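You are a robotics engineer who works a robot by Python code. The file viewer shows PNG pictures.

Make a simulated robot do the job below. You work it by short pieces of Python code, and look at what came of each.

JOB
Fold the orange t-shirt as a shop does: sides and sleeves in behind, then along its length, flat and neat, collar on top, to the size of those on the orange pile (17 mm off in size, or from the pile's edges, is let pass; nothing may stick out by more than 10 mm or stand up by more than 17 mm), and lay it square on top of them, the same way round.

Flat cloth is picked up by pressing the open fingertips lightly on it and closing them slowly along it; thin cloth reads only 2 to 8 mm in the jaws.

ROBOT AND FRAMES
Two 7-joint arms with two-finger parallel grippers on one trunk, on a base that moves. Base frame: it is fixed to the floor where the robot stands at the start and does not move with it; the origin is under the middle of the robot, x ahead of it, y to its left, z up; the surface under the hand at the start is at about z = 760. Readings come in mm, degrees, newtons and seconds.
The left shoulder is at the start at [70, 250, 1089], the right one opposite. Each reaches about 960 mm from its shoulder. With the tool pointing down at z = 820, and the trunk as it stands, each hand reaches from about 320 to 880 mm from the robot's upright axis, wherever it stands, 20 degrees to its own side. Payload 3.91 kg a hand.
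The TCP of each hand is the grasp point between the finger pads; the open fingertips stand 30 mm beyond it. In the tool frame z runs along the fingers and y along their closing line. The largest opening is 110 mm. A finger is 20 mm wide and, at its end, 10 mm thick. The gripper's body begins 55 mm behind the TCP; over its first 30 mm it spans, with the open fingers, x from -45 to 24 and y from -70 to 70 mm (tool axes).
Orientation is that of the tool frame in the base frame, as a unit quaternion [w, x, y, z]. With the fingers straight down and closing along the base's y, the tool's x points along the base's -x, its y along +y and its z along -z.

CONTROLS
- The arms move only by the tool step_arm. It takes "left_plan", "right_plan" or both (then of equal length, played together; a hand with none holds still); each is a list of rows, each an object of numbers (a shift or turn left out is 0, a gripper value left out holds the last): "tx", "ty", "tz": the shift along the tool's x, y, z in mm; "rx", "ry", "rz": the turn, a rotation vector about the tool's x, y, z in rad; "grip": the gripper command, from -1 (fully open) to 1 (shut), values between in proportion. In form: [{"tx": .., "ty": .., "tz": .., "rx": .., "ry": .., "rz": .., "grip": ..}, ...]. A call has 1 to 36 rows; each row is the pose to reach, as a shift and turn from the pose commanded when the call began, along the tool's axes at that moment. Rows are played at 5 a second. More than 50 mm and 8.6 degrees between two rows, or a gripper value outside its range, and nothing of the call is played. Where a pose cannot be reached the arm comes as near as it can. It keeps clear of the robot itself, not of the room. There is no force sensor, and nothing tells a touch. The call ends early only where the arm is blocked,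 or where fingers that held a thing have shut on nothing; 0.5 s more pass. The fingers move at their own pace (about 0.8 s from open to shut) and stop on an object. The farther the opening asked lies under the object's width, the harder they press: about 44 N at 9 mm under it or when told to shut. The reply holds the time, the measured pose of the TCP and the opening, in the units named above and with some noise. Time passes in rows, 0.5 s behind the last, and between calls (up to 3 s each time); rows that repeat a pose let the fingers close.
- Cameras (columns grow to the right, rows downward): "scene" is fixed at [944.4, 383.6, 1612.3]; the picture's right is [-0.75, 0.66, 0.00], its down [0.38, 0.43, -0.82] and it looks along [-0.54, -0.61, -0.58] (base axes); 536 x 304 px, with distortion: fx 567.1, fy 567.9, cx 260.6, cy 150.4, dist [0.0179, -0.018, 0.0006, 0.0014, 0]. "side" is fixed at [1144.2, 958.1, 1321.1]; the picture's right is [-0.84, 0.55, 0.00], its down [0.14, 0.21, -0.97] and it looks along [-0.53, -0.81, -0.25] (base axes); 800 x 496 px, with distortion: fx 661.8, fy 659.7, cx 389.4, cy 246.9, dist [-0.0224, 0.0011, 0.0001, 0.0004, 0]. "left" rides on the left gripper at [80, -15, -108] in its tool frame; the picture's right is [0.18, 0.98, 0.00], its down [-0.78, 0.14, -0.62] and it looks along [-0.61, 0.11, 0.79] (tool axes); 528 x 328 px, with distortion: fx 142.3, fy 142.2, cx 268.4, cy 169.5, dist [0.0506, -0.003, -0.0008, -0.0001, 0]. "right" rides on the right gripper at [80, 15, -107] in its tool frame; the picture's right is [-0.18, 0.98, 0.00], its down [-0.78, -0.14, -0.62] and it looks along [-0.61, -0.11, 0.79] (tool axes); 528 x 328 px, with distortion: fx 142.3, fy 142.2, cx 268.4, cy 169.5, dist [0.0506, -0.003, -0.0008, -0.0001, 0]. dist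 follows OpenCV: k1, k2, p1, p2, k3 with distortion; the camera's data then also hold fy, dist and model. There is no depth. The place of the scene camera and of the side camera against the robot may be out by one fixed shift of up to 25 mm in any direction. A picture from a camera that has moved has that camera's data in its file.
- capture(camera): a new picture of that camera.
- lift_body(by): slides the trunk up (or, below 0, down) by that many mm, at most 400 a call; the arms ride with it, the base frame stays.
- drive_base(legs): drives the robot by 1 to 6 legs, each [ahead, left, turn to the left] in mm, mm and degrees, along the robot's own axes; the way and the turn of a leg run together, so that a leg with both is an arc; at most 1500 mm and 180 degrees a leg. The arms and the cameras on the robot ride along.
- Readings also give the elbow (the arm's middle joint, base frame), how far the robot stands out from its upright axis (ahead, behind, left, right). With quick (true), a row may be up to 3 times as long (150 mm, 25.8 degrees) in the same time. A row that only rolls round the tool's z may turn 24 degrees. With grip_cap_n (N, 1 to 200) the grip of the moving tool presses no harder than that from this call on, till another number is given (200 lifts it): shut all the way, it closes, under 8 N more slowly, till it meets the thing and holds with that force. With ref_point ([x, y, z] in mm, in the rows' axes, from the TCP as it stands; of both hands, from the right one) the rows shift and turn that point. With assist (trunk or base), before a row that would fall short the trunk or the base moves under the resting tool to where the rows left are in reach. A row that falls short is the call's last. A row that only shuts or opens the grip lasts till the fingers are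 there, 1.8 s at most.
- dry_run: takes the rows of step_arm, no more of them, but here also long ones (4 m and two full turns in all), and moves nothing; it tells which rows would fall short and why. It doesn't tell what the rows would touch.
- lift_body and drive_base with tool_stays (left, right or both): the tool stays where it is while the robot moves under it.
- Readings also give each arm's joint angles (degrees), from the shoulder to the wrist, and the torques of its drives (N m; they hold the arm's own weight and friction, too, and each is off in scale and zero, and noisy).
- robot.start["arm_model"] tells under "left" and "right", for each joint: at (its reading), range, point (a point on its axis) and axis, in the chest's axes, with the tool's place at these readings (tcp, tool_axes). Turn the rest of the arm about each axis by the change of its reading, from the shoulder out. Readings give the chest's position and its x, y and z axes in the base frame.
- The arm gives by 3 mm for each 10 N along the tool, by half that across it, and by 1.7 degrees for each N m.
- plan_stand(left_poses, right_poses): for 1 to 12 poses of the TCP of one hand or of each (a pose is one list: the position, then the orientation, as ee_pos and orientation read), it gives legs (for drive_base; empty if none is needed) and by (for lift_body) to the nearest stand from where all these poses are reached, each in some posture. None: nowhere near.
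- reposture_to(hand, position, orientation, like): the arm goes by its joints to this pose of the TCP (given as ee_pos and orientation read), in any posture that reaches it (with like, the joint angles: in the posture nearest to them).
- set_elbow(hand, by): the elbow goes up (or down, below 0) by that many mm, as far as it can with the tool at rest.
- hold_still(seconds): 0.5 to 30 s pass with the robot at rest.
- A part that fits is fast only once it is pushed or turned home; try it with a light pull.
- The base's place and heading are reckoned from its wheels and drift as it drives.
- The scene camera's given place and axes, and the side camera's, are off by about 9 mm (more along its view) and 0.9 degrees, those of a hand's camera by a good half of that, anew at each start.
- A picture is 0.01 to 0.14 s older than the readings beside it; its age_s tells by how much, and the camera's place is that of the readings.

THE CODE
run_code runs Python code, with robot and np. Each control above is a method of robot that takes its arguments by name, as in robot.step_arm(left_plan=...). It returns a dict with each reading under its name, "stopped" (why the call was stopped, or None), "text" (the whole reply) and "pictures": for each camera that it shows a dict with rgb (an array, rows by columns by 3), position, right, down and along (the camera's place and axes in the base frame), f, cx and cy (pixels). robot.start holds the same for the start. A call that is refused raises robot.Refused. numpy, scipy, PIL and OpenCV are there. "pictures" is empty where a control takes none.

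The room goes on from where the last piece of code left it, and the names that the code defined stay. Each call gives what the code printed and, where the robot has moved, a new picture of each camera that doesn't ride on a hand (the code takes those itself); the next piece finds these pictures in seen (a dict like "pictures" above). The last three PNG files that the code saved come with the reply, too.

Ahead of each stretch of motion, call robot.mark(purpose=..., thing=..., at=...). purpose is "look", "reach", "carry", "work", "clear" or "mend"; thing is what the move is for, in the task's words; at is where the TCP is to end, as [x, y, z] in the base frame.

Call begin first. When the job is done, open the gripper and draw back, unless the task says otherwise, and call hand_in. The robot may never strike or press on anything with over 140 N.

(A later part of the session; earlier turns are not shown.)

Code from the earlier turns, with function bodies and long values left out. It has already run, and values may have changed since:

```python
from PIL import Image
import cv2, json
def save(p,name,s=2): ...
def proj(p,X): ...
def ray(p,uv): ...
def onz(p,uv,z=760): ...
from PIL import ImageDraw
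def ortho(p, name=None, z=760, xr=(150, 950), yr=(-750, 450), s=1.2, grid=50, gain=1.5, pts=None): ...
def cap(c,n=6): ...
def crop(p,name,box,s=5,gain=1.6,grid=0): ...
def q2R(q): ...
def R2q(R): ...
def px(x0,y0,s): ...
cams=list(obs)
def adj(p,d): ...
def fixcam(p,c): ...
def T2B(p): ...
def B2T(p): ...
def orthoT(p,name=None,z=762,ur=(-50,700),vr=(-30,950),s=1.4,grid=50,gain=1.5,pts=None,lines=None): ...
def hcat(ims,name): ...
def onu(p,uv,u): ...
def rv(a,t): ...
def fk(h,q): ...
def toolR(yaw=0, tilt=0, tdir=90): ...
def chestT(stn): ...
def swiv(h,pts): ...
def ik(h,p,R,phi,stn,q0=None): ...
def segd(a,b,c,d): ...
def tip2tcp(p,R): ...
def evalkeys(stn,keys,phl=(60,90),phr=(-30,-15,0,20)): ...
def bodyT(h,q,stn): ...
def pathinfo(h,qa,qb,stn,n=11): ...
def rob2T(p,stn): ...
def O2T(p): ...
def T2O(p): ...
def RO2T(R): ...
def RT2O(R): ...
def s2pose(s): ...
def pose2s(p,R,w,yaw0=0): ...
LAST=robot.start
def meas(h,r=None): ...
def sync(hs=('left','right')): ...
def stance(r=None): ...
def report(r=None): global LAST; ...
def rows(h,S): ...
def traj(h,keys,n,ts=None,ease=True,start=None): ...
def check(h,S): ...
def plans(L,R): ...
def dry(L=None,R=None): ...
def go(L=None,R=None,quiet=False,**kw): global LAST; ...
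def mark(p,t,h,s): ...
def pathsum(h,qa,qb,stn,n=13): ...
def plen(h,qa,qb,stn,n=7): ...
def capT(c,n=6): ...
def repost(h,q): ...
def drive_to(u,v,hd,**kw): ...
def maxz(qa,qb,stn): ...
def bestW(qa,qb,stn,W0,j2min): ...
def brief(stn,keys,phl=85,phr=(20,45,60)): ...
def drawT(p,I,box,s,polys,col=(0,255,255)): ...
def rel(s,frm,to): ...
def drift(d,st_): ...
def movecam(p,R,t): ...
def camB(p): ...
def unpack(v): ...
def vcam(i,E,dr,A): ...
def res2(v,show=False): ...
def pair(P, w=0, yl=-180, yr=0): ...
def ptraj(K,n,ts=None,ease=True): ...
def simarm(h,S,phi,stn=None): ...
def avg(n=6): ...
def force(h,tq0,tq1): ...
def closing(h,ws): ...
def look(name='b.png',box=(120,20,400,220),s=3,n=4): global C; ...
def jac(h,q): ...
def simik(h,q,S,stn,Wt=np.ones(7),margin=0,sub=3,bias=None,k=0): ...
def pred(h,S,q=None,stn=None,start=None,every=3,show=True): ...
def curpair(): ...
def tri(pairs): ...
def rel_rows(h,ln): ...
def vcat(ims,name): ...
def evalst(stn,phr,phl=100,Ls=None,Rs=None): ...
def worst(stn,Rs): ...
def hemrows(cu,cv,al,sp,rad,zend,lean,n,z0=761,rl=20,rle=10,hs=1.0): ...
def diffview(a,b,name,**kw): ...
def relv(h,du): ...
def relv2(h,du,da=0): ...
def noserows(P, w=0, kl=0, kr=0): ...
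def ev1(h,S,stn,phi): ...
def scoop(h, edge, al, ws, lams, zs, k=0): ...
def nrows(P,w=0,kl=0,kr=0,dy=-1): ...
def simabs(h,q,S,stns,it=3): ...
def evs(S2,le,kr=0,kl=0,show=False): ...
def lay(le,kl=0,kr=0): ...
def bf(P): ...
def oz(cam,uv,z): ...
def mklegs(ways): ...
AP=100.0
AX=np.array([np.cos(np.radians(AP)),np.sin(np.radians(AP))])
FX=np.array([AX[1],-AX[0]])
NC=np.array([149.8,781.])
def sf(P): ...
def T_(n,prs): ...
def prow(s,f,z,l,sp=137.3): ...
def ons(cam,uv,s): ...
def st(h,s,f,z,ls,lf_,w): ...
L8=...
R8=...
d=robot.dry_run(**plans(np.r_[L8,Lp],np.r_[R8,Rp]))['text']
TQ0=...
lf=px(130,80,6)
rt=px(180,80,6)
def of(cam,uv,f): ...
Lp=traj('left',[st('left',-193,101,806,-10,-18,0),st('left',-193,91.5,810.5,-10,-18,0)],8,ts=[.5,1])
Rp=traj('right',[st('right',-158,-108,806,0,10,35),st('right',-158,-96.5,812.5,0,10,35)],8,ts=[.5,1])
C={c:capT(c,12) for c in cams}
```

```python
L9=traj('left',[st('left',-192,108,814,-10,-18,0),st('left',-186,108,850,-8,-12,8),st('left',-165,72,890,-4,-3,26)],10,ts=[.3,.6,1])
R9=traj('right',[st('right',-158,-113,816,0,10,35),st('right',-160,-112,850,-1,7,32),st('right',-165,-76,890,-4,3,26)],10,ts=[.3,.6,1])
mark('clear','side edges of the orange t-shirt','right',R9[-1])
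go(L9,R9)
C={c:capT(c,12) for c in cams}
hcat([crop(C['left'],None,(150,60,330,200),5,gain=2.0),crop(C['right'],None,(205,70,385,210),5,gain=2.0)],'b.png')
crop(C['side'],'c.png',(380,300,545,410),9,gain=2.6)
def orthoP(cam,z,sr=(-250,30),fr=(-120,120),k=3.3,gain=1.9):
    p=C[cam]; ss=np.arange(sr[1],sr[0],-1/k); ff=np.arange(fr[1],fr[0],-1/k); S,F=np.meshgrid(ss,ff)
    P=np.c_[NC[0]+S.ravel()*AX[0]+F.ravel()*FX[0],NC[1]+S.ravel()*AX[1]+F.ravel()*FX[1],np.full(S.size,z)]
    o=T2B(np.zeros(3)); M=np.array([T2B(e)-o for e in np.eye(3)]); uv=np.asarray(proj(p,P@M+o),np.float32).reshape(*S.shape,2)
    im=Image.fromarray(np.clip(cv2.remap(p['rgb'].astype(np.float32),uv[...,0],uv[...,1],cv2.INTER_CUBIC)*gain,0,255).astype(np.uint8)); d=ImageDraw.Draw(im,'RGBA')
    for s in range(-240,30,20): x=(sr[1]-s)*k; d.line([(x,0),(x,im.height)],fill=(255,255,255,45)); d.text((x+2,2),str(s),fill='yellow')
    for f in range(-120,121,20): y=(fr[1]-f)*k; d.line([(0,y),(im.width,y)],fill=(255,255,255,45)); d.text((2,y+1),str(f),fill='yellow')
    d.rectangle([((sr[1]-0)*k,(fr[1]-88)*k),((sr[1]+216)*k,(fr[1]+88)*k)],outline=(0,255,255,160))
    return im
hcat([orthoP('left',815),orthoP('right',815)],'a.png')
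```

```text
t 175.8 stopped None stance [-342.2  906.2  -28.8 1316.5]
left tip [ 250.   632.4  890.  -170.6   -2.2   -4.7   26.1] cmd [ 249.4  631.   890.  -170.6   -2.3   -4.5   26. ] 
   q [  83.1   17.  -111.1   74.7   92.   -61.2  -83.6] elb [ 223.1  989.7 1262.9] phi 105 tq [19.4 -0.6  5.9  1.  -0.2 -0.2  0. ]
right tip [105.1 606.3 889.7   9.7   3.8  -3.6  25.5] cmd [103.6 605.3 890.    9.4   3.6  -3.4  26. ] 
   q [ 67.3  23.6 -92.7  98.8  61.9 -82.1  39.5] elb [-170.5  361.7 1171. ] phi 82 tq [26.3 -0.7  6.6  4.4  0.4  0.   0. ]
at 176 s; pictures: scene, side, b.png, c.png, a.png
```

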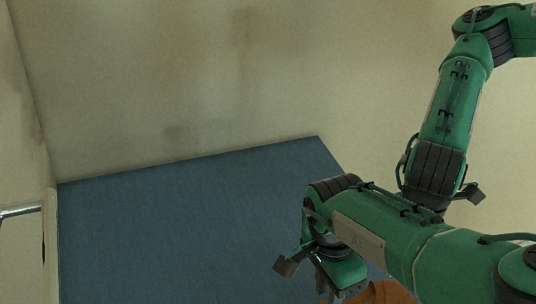

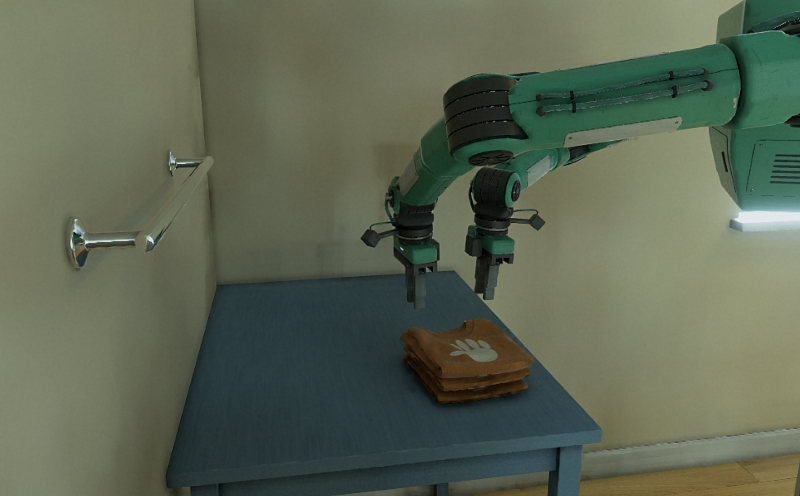

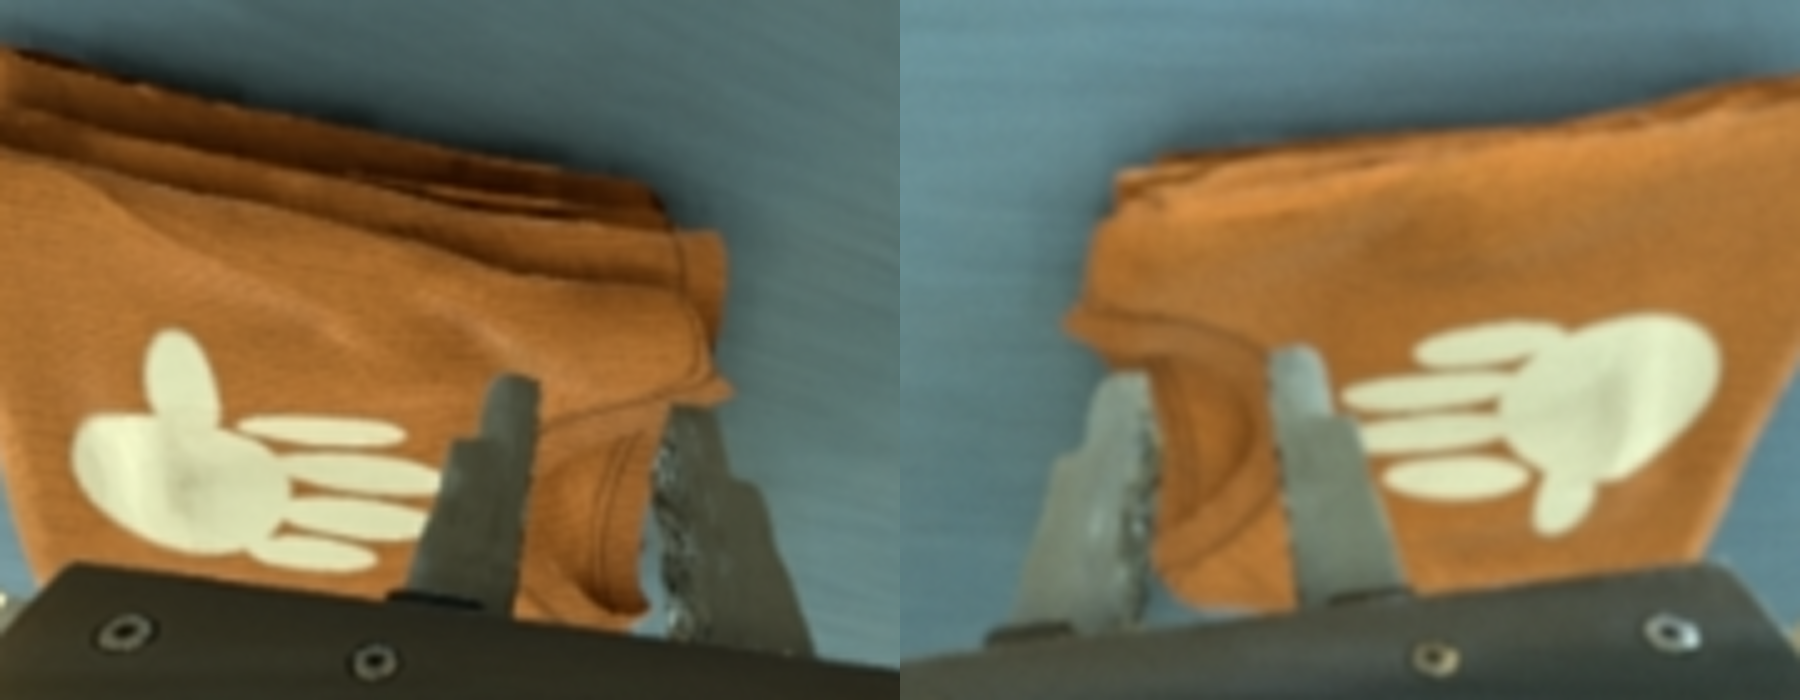

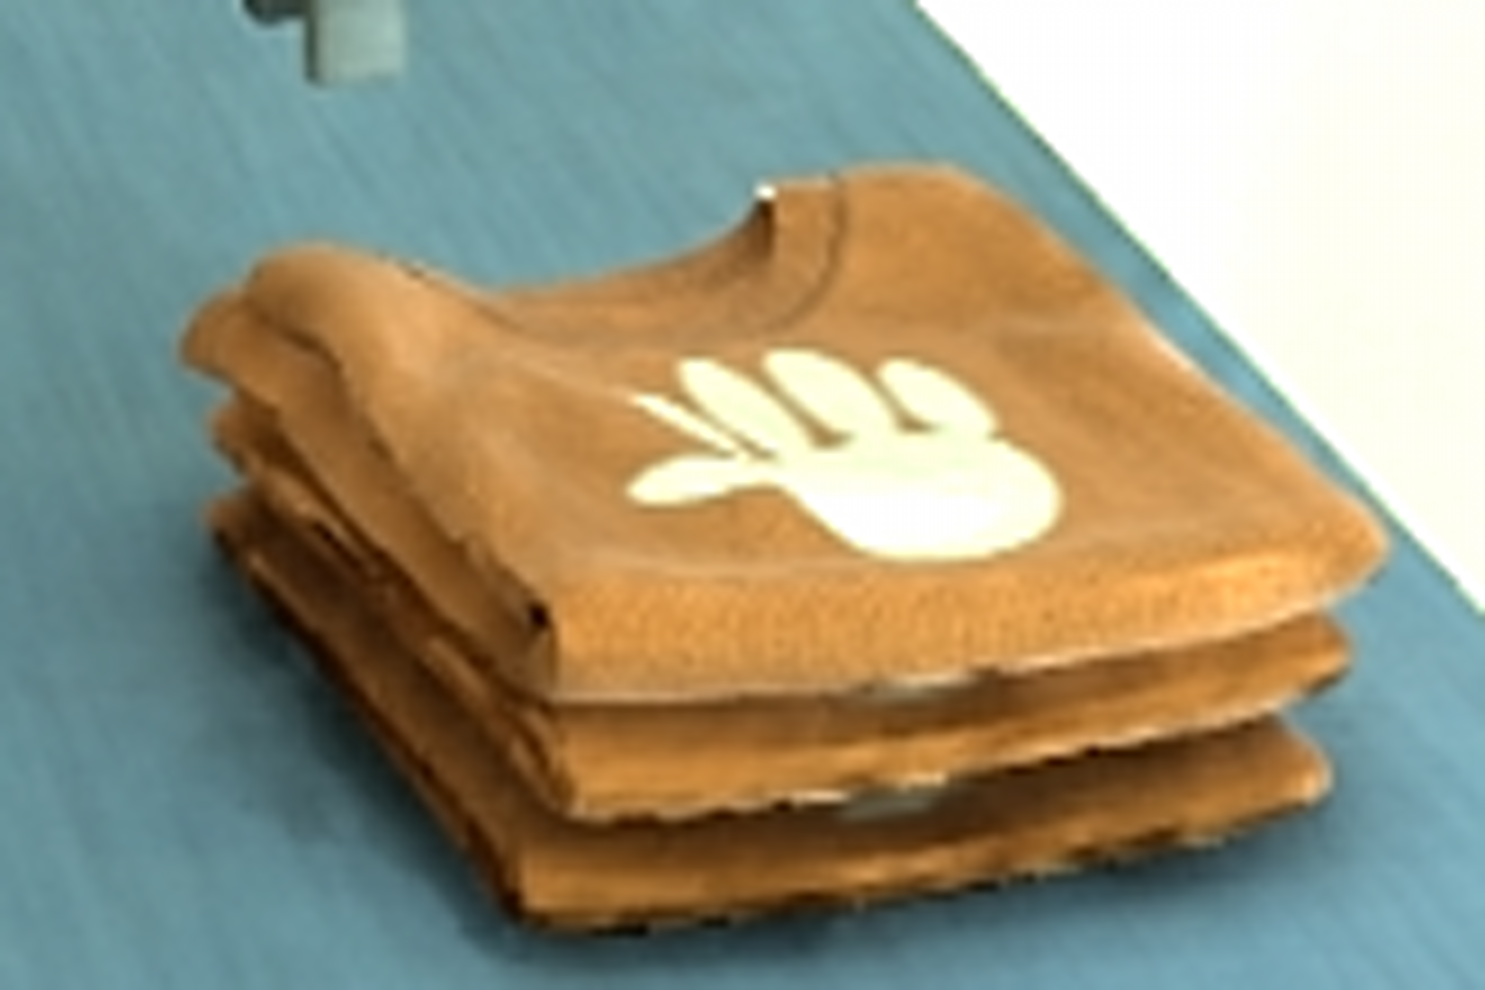

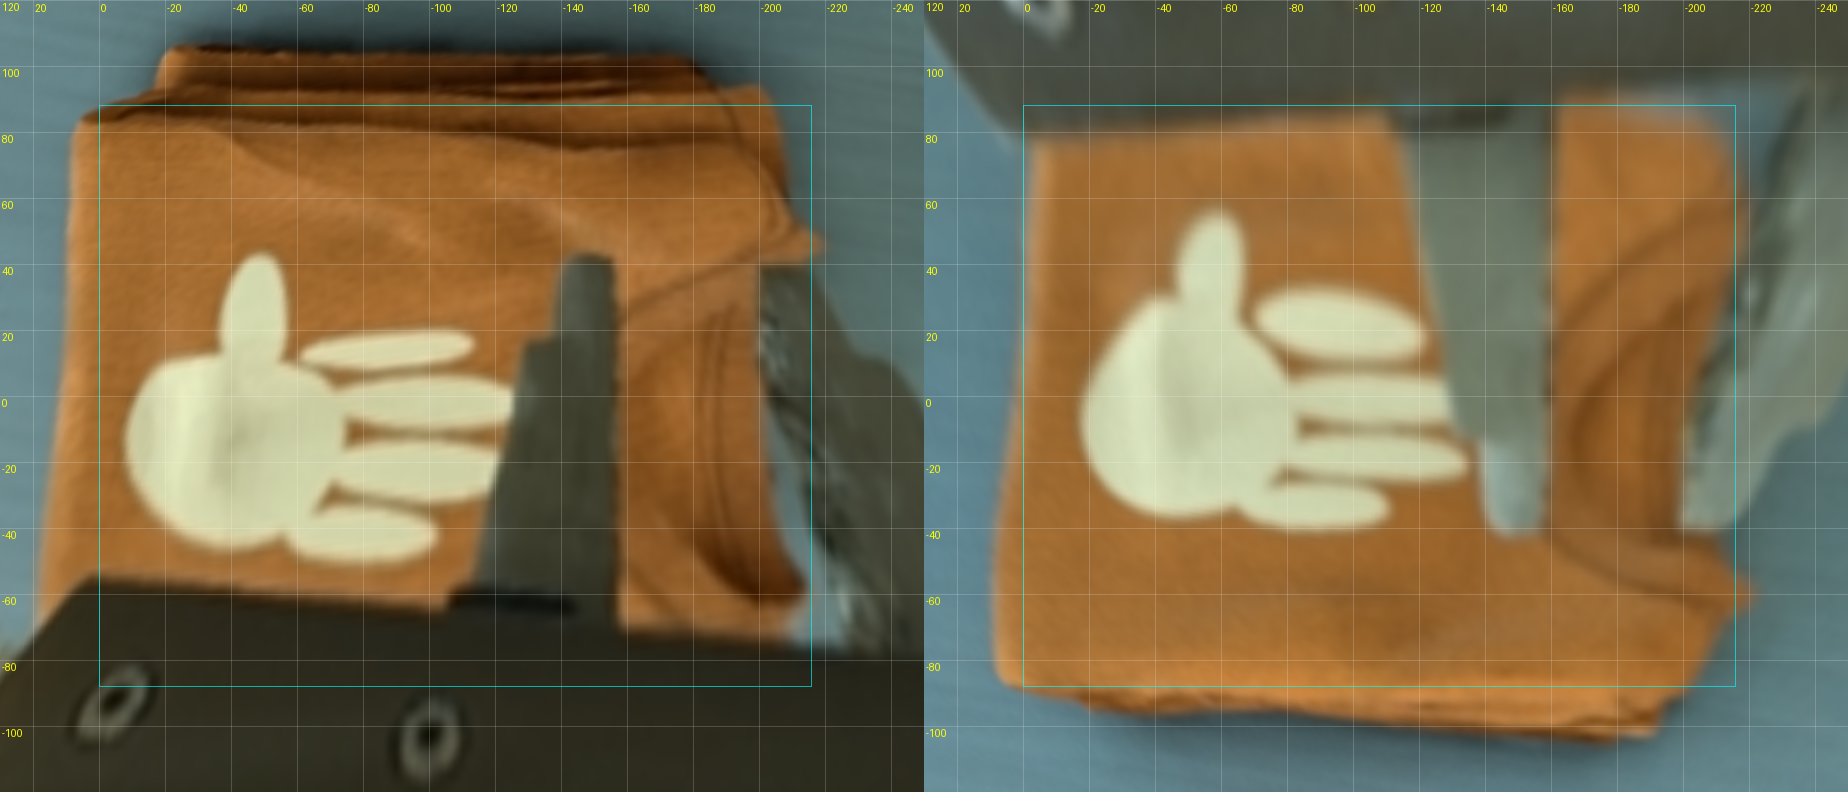

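```python
La=traj('left',[st('left',-163,61,842,0,0,28),st('left',-163,63,818,0,0,28)],8,ts=[.5,1])
Ra=traj('right',[st('right',-165,-76,842,0,0,28),st('right',-165,-75,818,0,0,28)],8,ts=[.5,1])
d=robot.dry_run(**plans(La,Ra))['text']; print(d)
if d.startswith('every'):
    TQ0={h:np.array(LAST[h+'_joint torques']) for h in('left','right')}
    mark('work','shoulders of the orange t-shirt','left',La[-1])
    go(La,Ra)
    for h in('left','right'): print(h,force(h,TQ0[h],LAST[h+'_joint torques']),sf(meas(h)))
    C={c:capT(c,12) for c in cams}
    hcat([crop(C['left'],None,(170,70,350,200),5,gain=2.0),crop(C['right'],None,(205,70,385,200),5,gain=2.0)],'b.png')
    crop(C['side'],'c.png',(380,300,545,410),9,gain=2.6)
    hcat([orthoP('left',812),orthoP('right',812)],'a.png')
```

```text
every row is in reach
t 178.4 stopped None stance [-342.2  906.2  -28.8 1316.5]
left tip [ 240.4  632.8  818.1 -170.6   -0.3   -0.2   26.1] cmd [ 240.1  631.4  818.  -170.6    0.     0.    28. ] 
   q [  77.8   11.2 -115.1   67.1   89.1  -59.9  -82.7] elb [ 205.5  956.2 1225.1] phi 107 tq [20.1 -0.4  5.3  1.3 -0.3 -0.2 -0. ]
right tip [105.7 606.4 818.    9.7   0.1  -0.2  25.5] cmd [104.6 605.5 818.    9.4   0.    0.   28. ] 
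   q [ 62.1  21.3 -94.1  89.   63.2 -76.2  33.5] elb [-171.3  379.8 1138.1] phi 82 tq [26.1 -1.5  6.2  5.4  0.5 -0.1  0. ]
left [ 0.4 -1.3 -1.5] [-161.7   63.5  818.1]
right [ 1.5 -1.2 -1.1] [-164.3  -73.7  818. ]
at 178 s; pictures: scene, side, b.png, c.png, a.png
```

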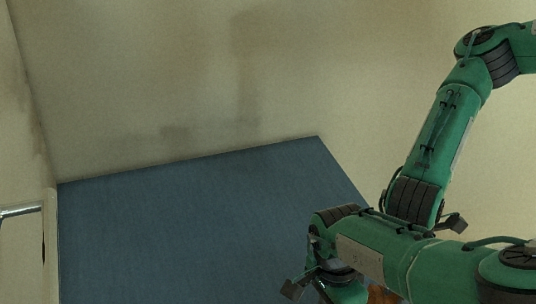

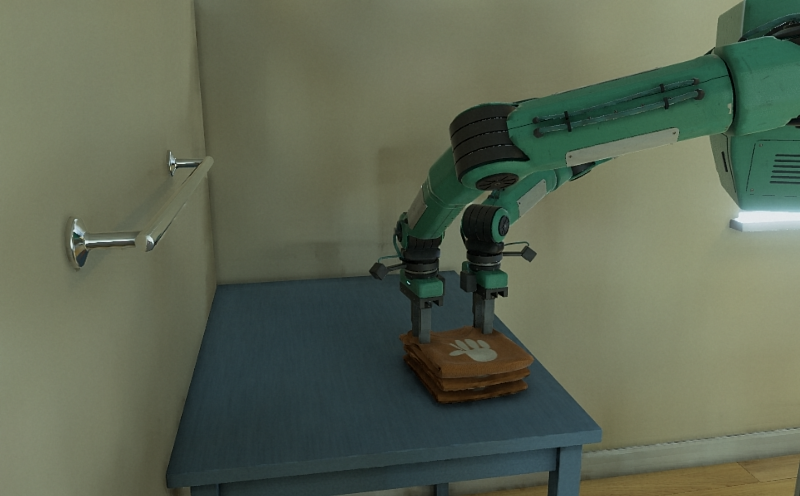

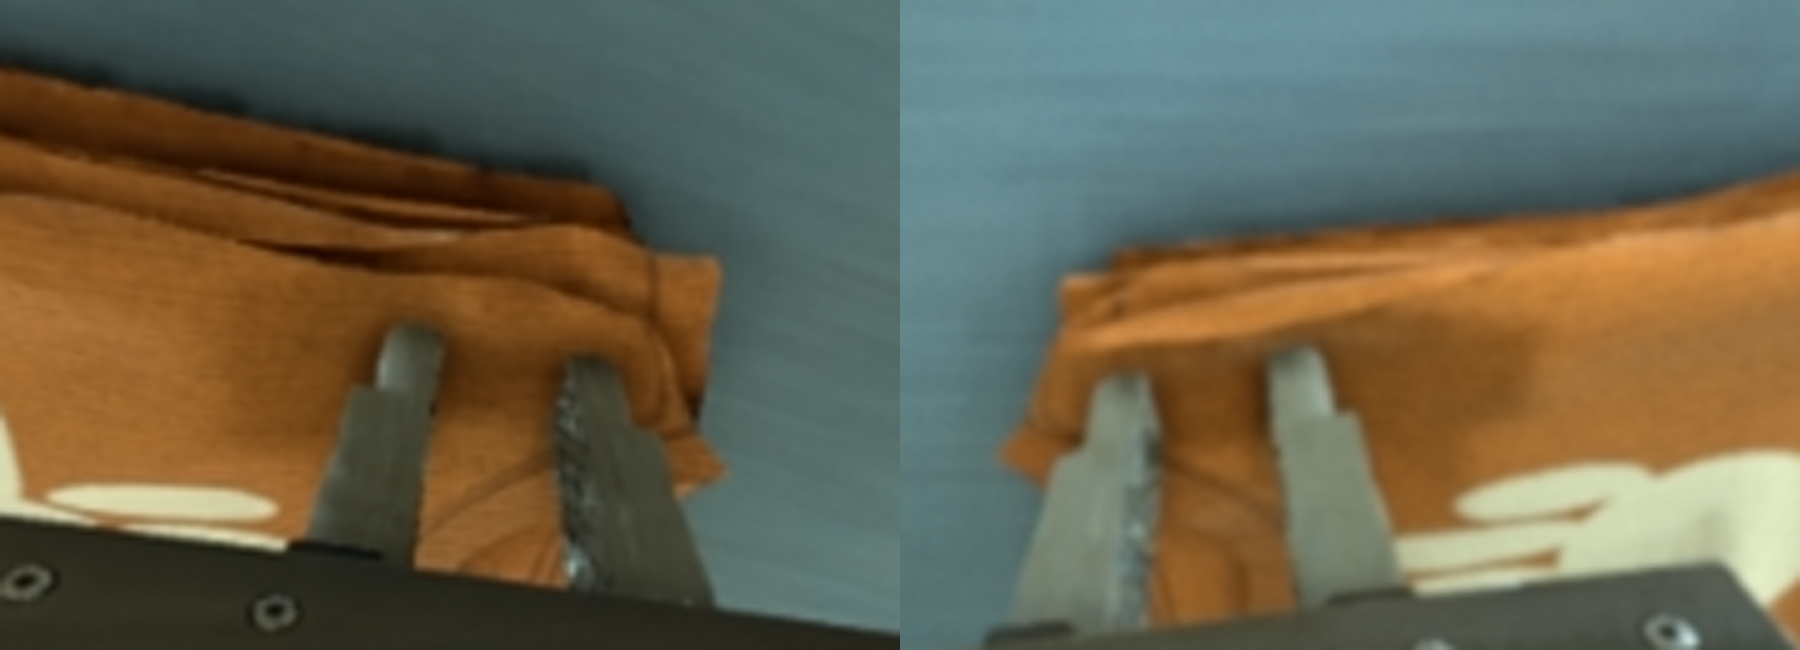

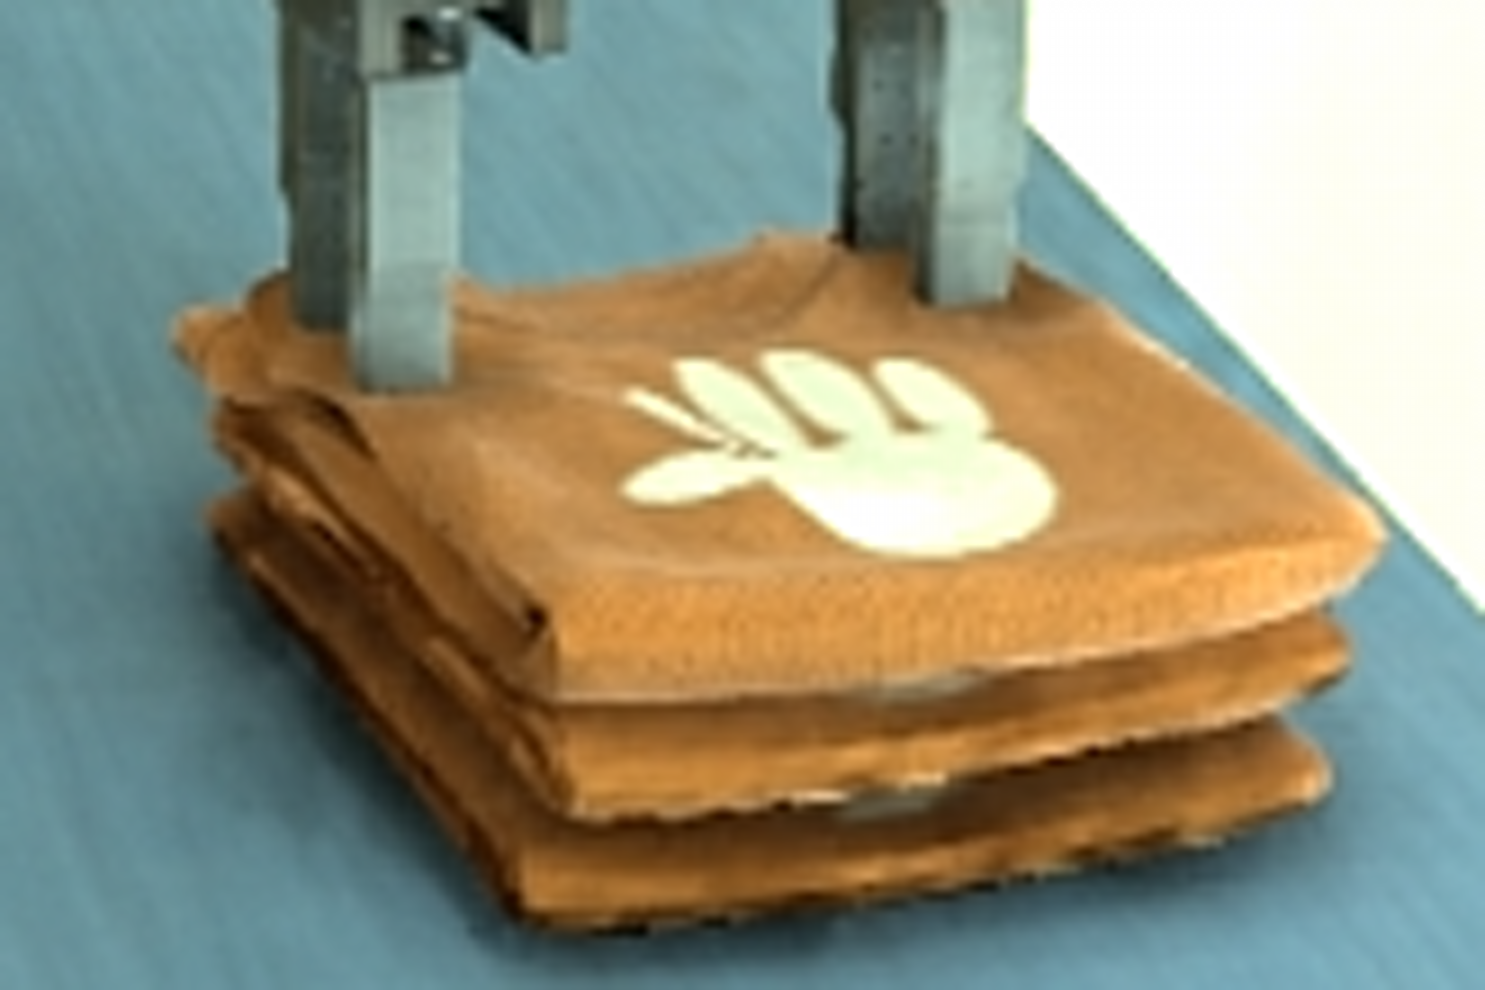

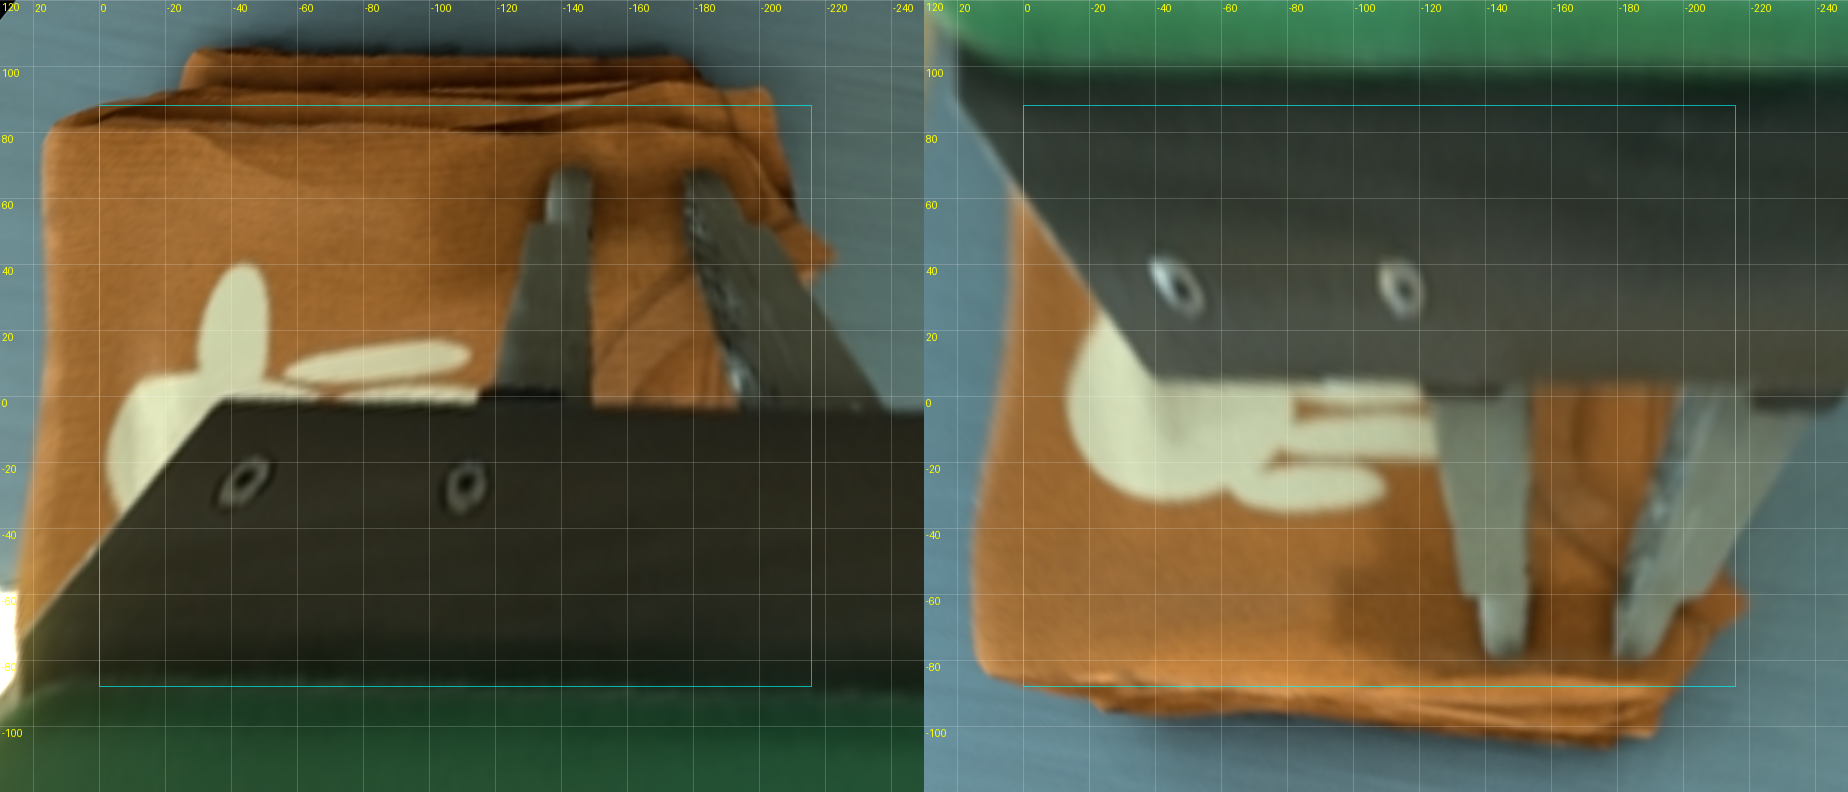

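```python
La=traj('left',[st('left',-163,64,814,0,0,26),st('left',-163,71,814,0,0,26)],7,ts=[.4,1])
Ra=traj('right',[st('right',-165,-75,814,0,0,26),st('right',-165,-71.5,814,0,0,26)],7,ts=[.4,1])
La[:,6]=Ra[:,6]=28
go(La,Ra)
for h in('left','right'): print(h,force(h,TQ0[h],LAST[h+'_joint torques']),sf(meas(h)))
C={c:capT(c,12) for c in cams}
hcat([crop(C['left'],None,(170,70,350,200),5,gain=2.0),crop(C['right'],None,(205,70,385,200),5,gain=2.0)],'b.png')
crop(C['side'],'c.png',(380,300,545,410),9,gain=2.6)
hcat([orthoP('left',812),orthoP('right',812)],'a.png')
```

```text
t 180.7 stopped None stance [-342.2  906.2  -28.8 1316.5]
left tip [ 247.9  634.5  814.4 -170.4   -0.4   -0.2   26.1] cmd [ 248.   632.8  814.  -170.6    0.     0.    28. ] 
   q [  77.2   11.2 -114.7   65.4   89.4  -60.   -84.4] elb [ 204.6  956.  1220.9] phi 107 tq [19.5  0.5  4.7  0.  -0.7 -0.3 -0. ]
right tip [109.7 606.9 814.3   9.6   0.1  -0.3  27. ] cmd [108.  606.1 814.    9.4   0.    0.   28. ] 
   q [ 61.9  20.7 -94.   87.8  63.1 -75.9  33. ] elb [-169.4  383.1 1135.8] phi 82 tq [25.6 -1.2  6.   5.   0.5  0.2  0.1]
left [-1.9 -0.6  1.4] [-161.3   71.2  814.4]
right [ 0.8 -1.   0.6] [-164.5  -69.7  814.3]
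at 181 s; pictures: scene, side, b.png, c.png, a.png
```

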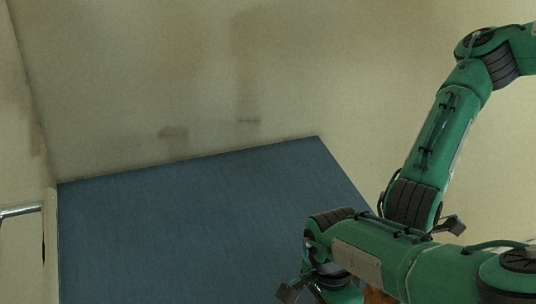

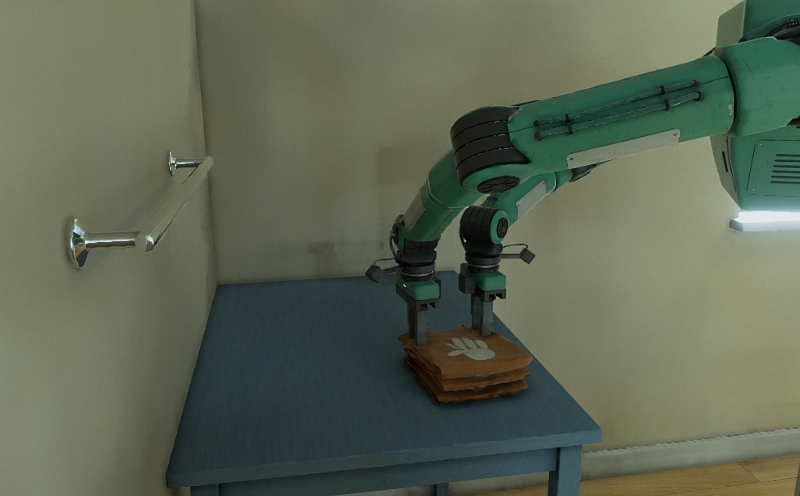

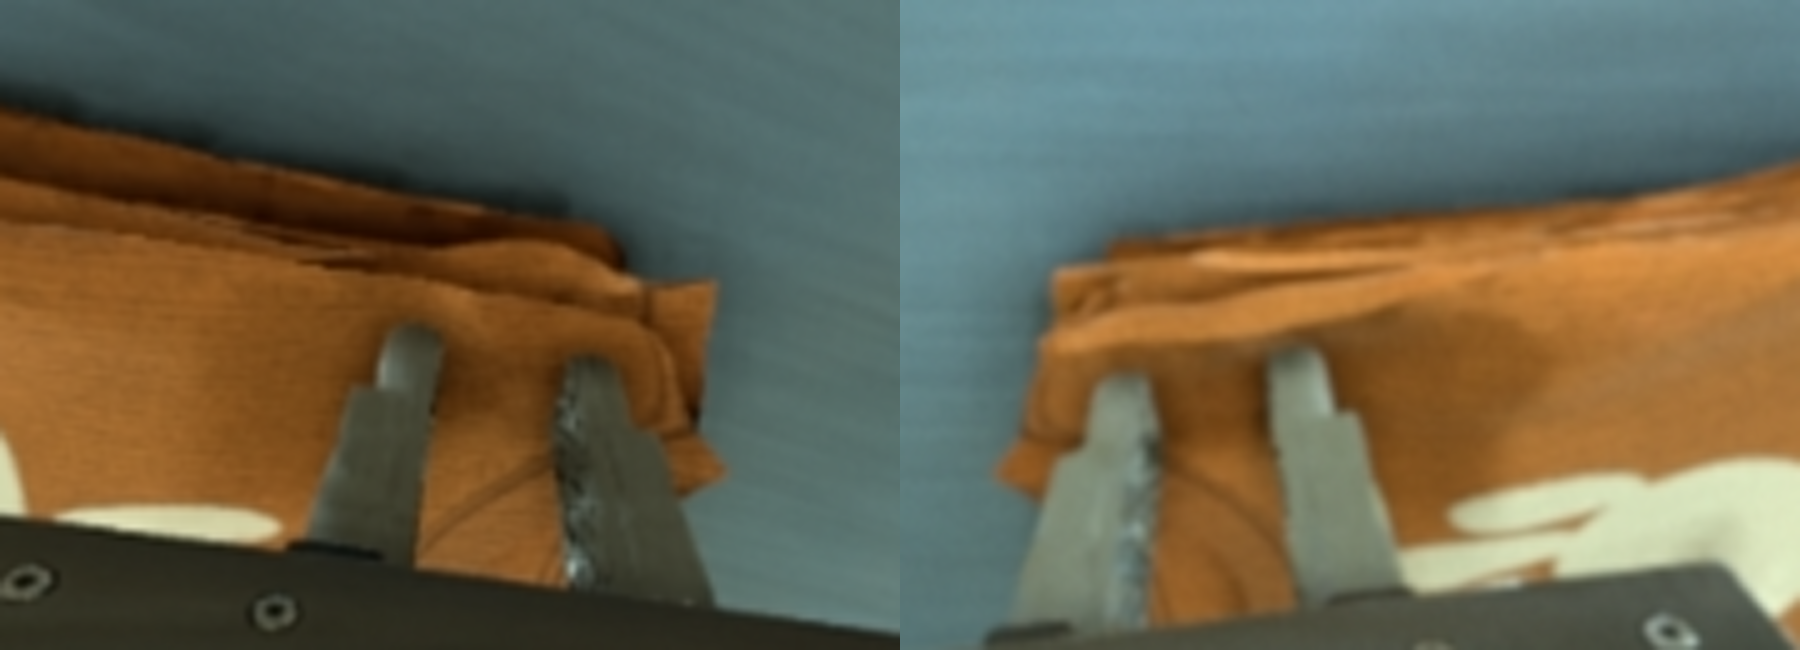

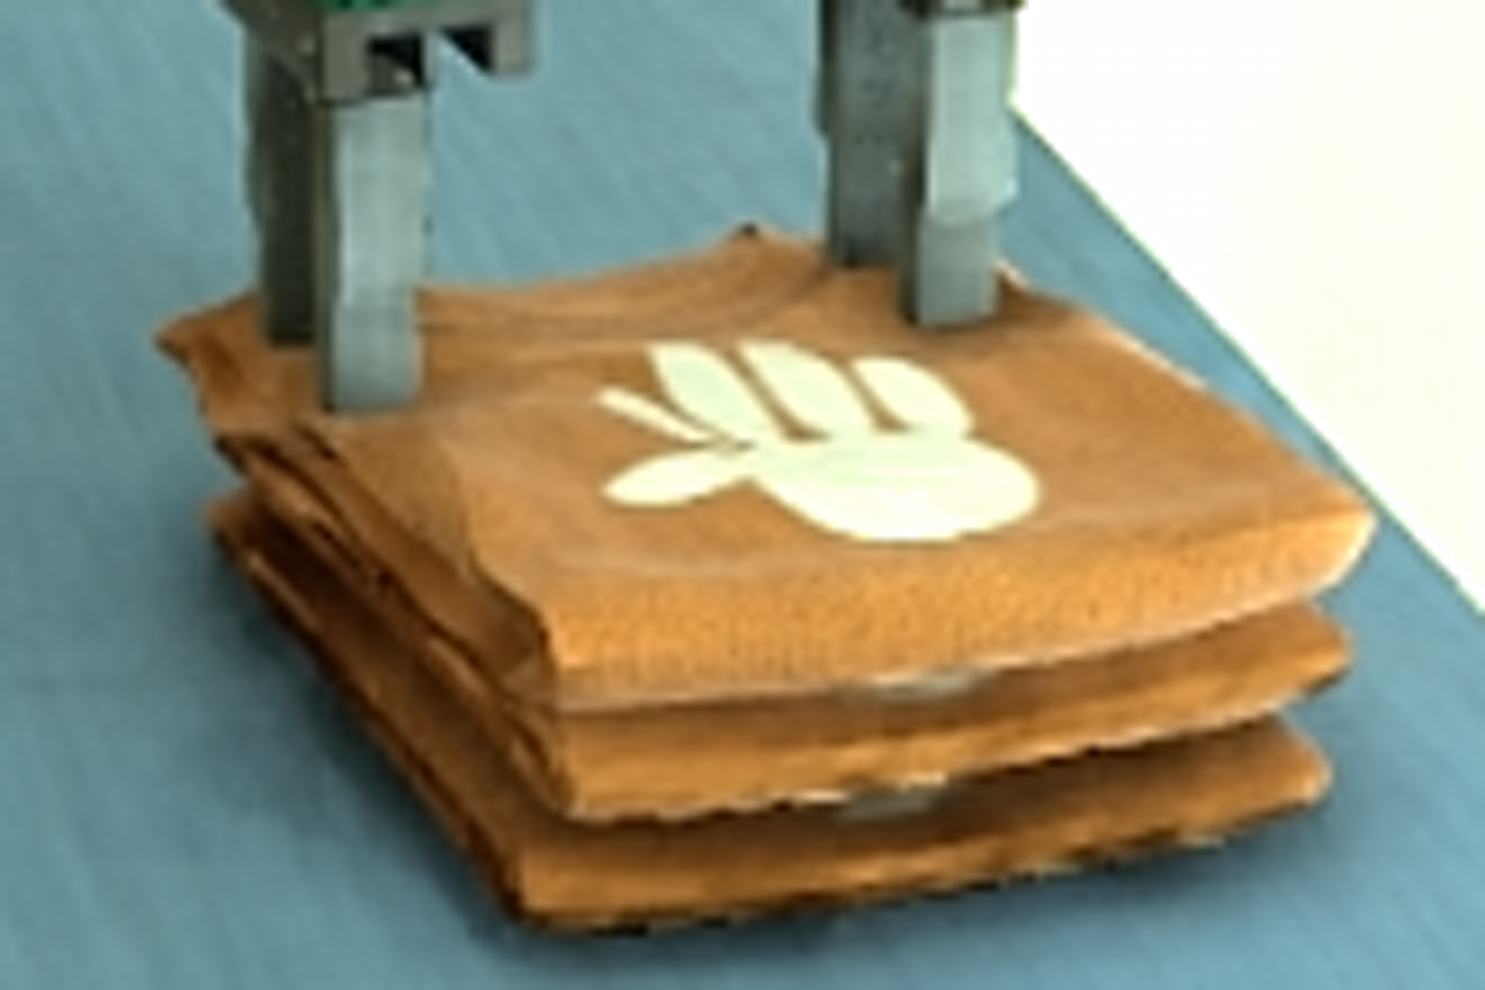

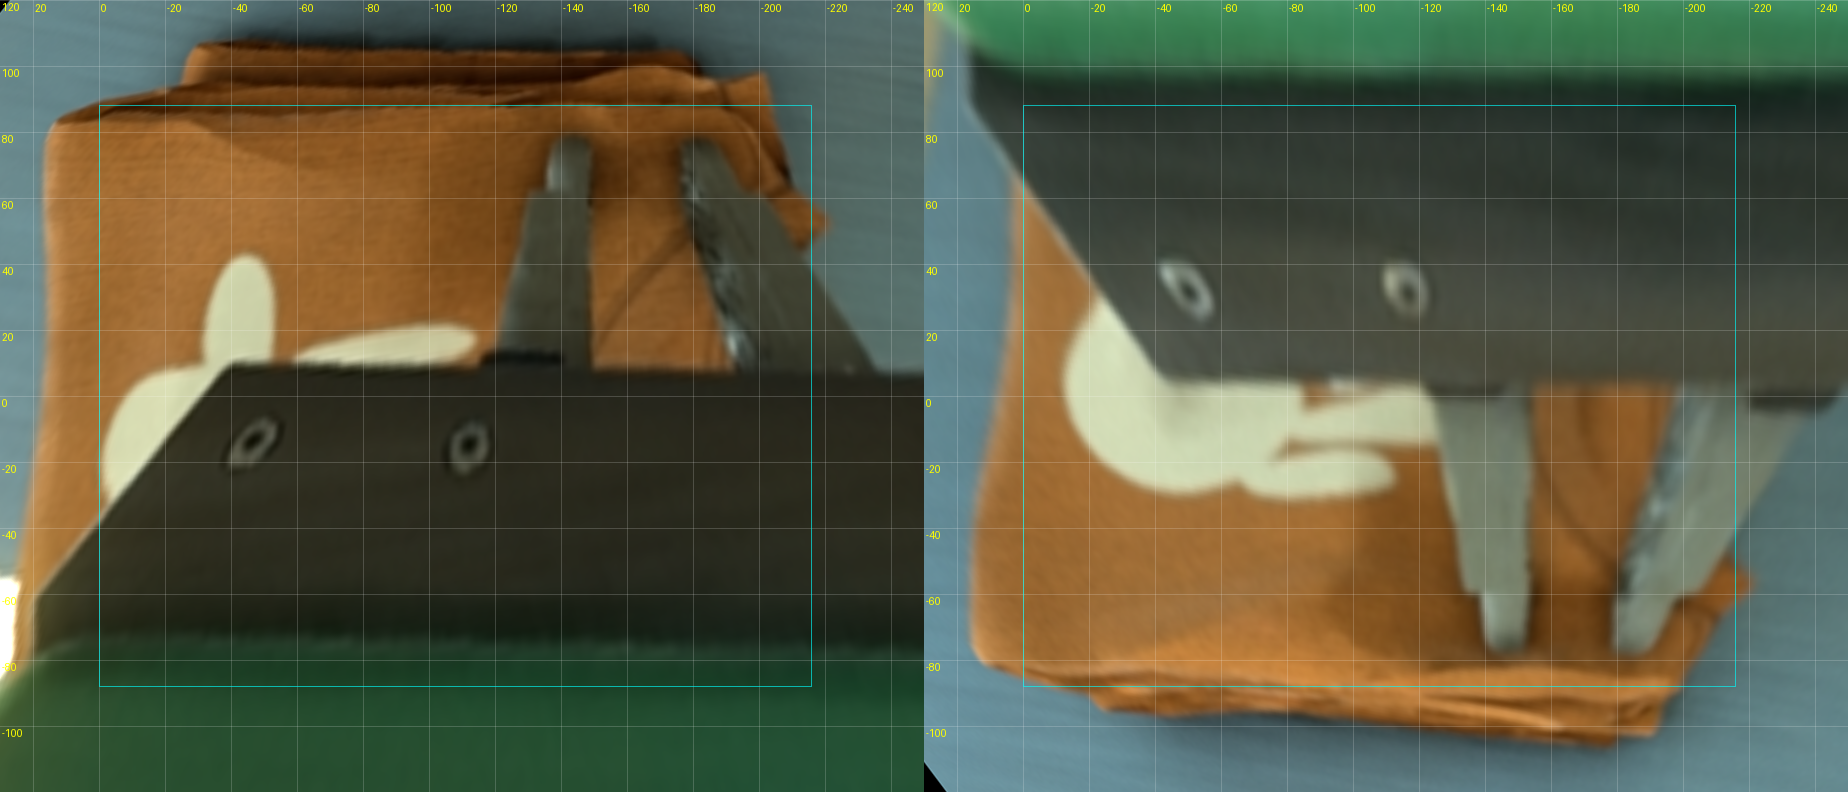

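```python
La=traj('left',[st('left',-163,71.5,842,0,0,28),st('left',-130,70,900,-4,0,40)],9,ts=[.45,1])
Ra=traj('right',[st('right',-165,-71.5,842,0,0,28),st('right',-130,-70,900,-4,0,40)],9,ts=[.45,1])
mark('clear','orange t-shirt','right',Ra[-1])
go(La,Ra)
C={c:capT(c,14) for c in cams}
hcat([crop(C['left'],None,(165,60,345,200),5,gain=2.0),crop(C['right'],None,(195,70,375,210),5,gain=2.0)],'b.png')
crop(C['side'],'c.png',(380,300,545,410),9,gain=2.6)
hcat([orthoP('left',815),orthoP('right',815)],'a.png')
```

```text
t 183.4 stopped None stance [-342.2  906.2  -28.9 1316.5]
left tip [ 241.3  667.3  900.3 -170.6    0.4   -3.9   40.3] cmd [ 241.3  665.1  900.  -170.6    0.7   -3.9   40. ] 
   q [  85.9   21.4 -113.7   84.1   87.5  -60.5  -77.1] elb [ 231.5 1019.1 1281.9] phi 107 tq [19.  -0.5  6.3  0.8 -0.2 -0.3 -0. ]
right tip [104.8 642.2 899.8   9.5   0.7  -4.   40.3] cmd [103.4 640.8 900.    9.4   0.7  -3.9  40. ] 
   q [ 68.   18.8 -92.7  97.6  64.7 -86.   42.4] elb [-144.8  383.5 1172.1] phi 81 tq [25.7 -1.7  6.9  3.8  0.5  0.  -0. ]
at 183 s; pictures: scene, side, b.png, c.png, a.png
```

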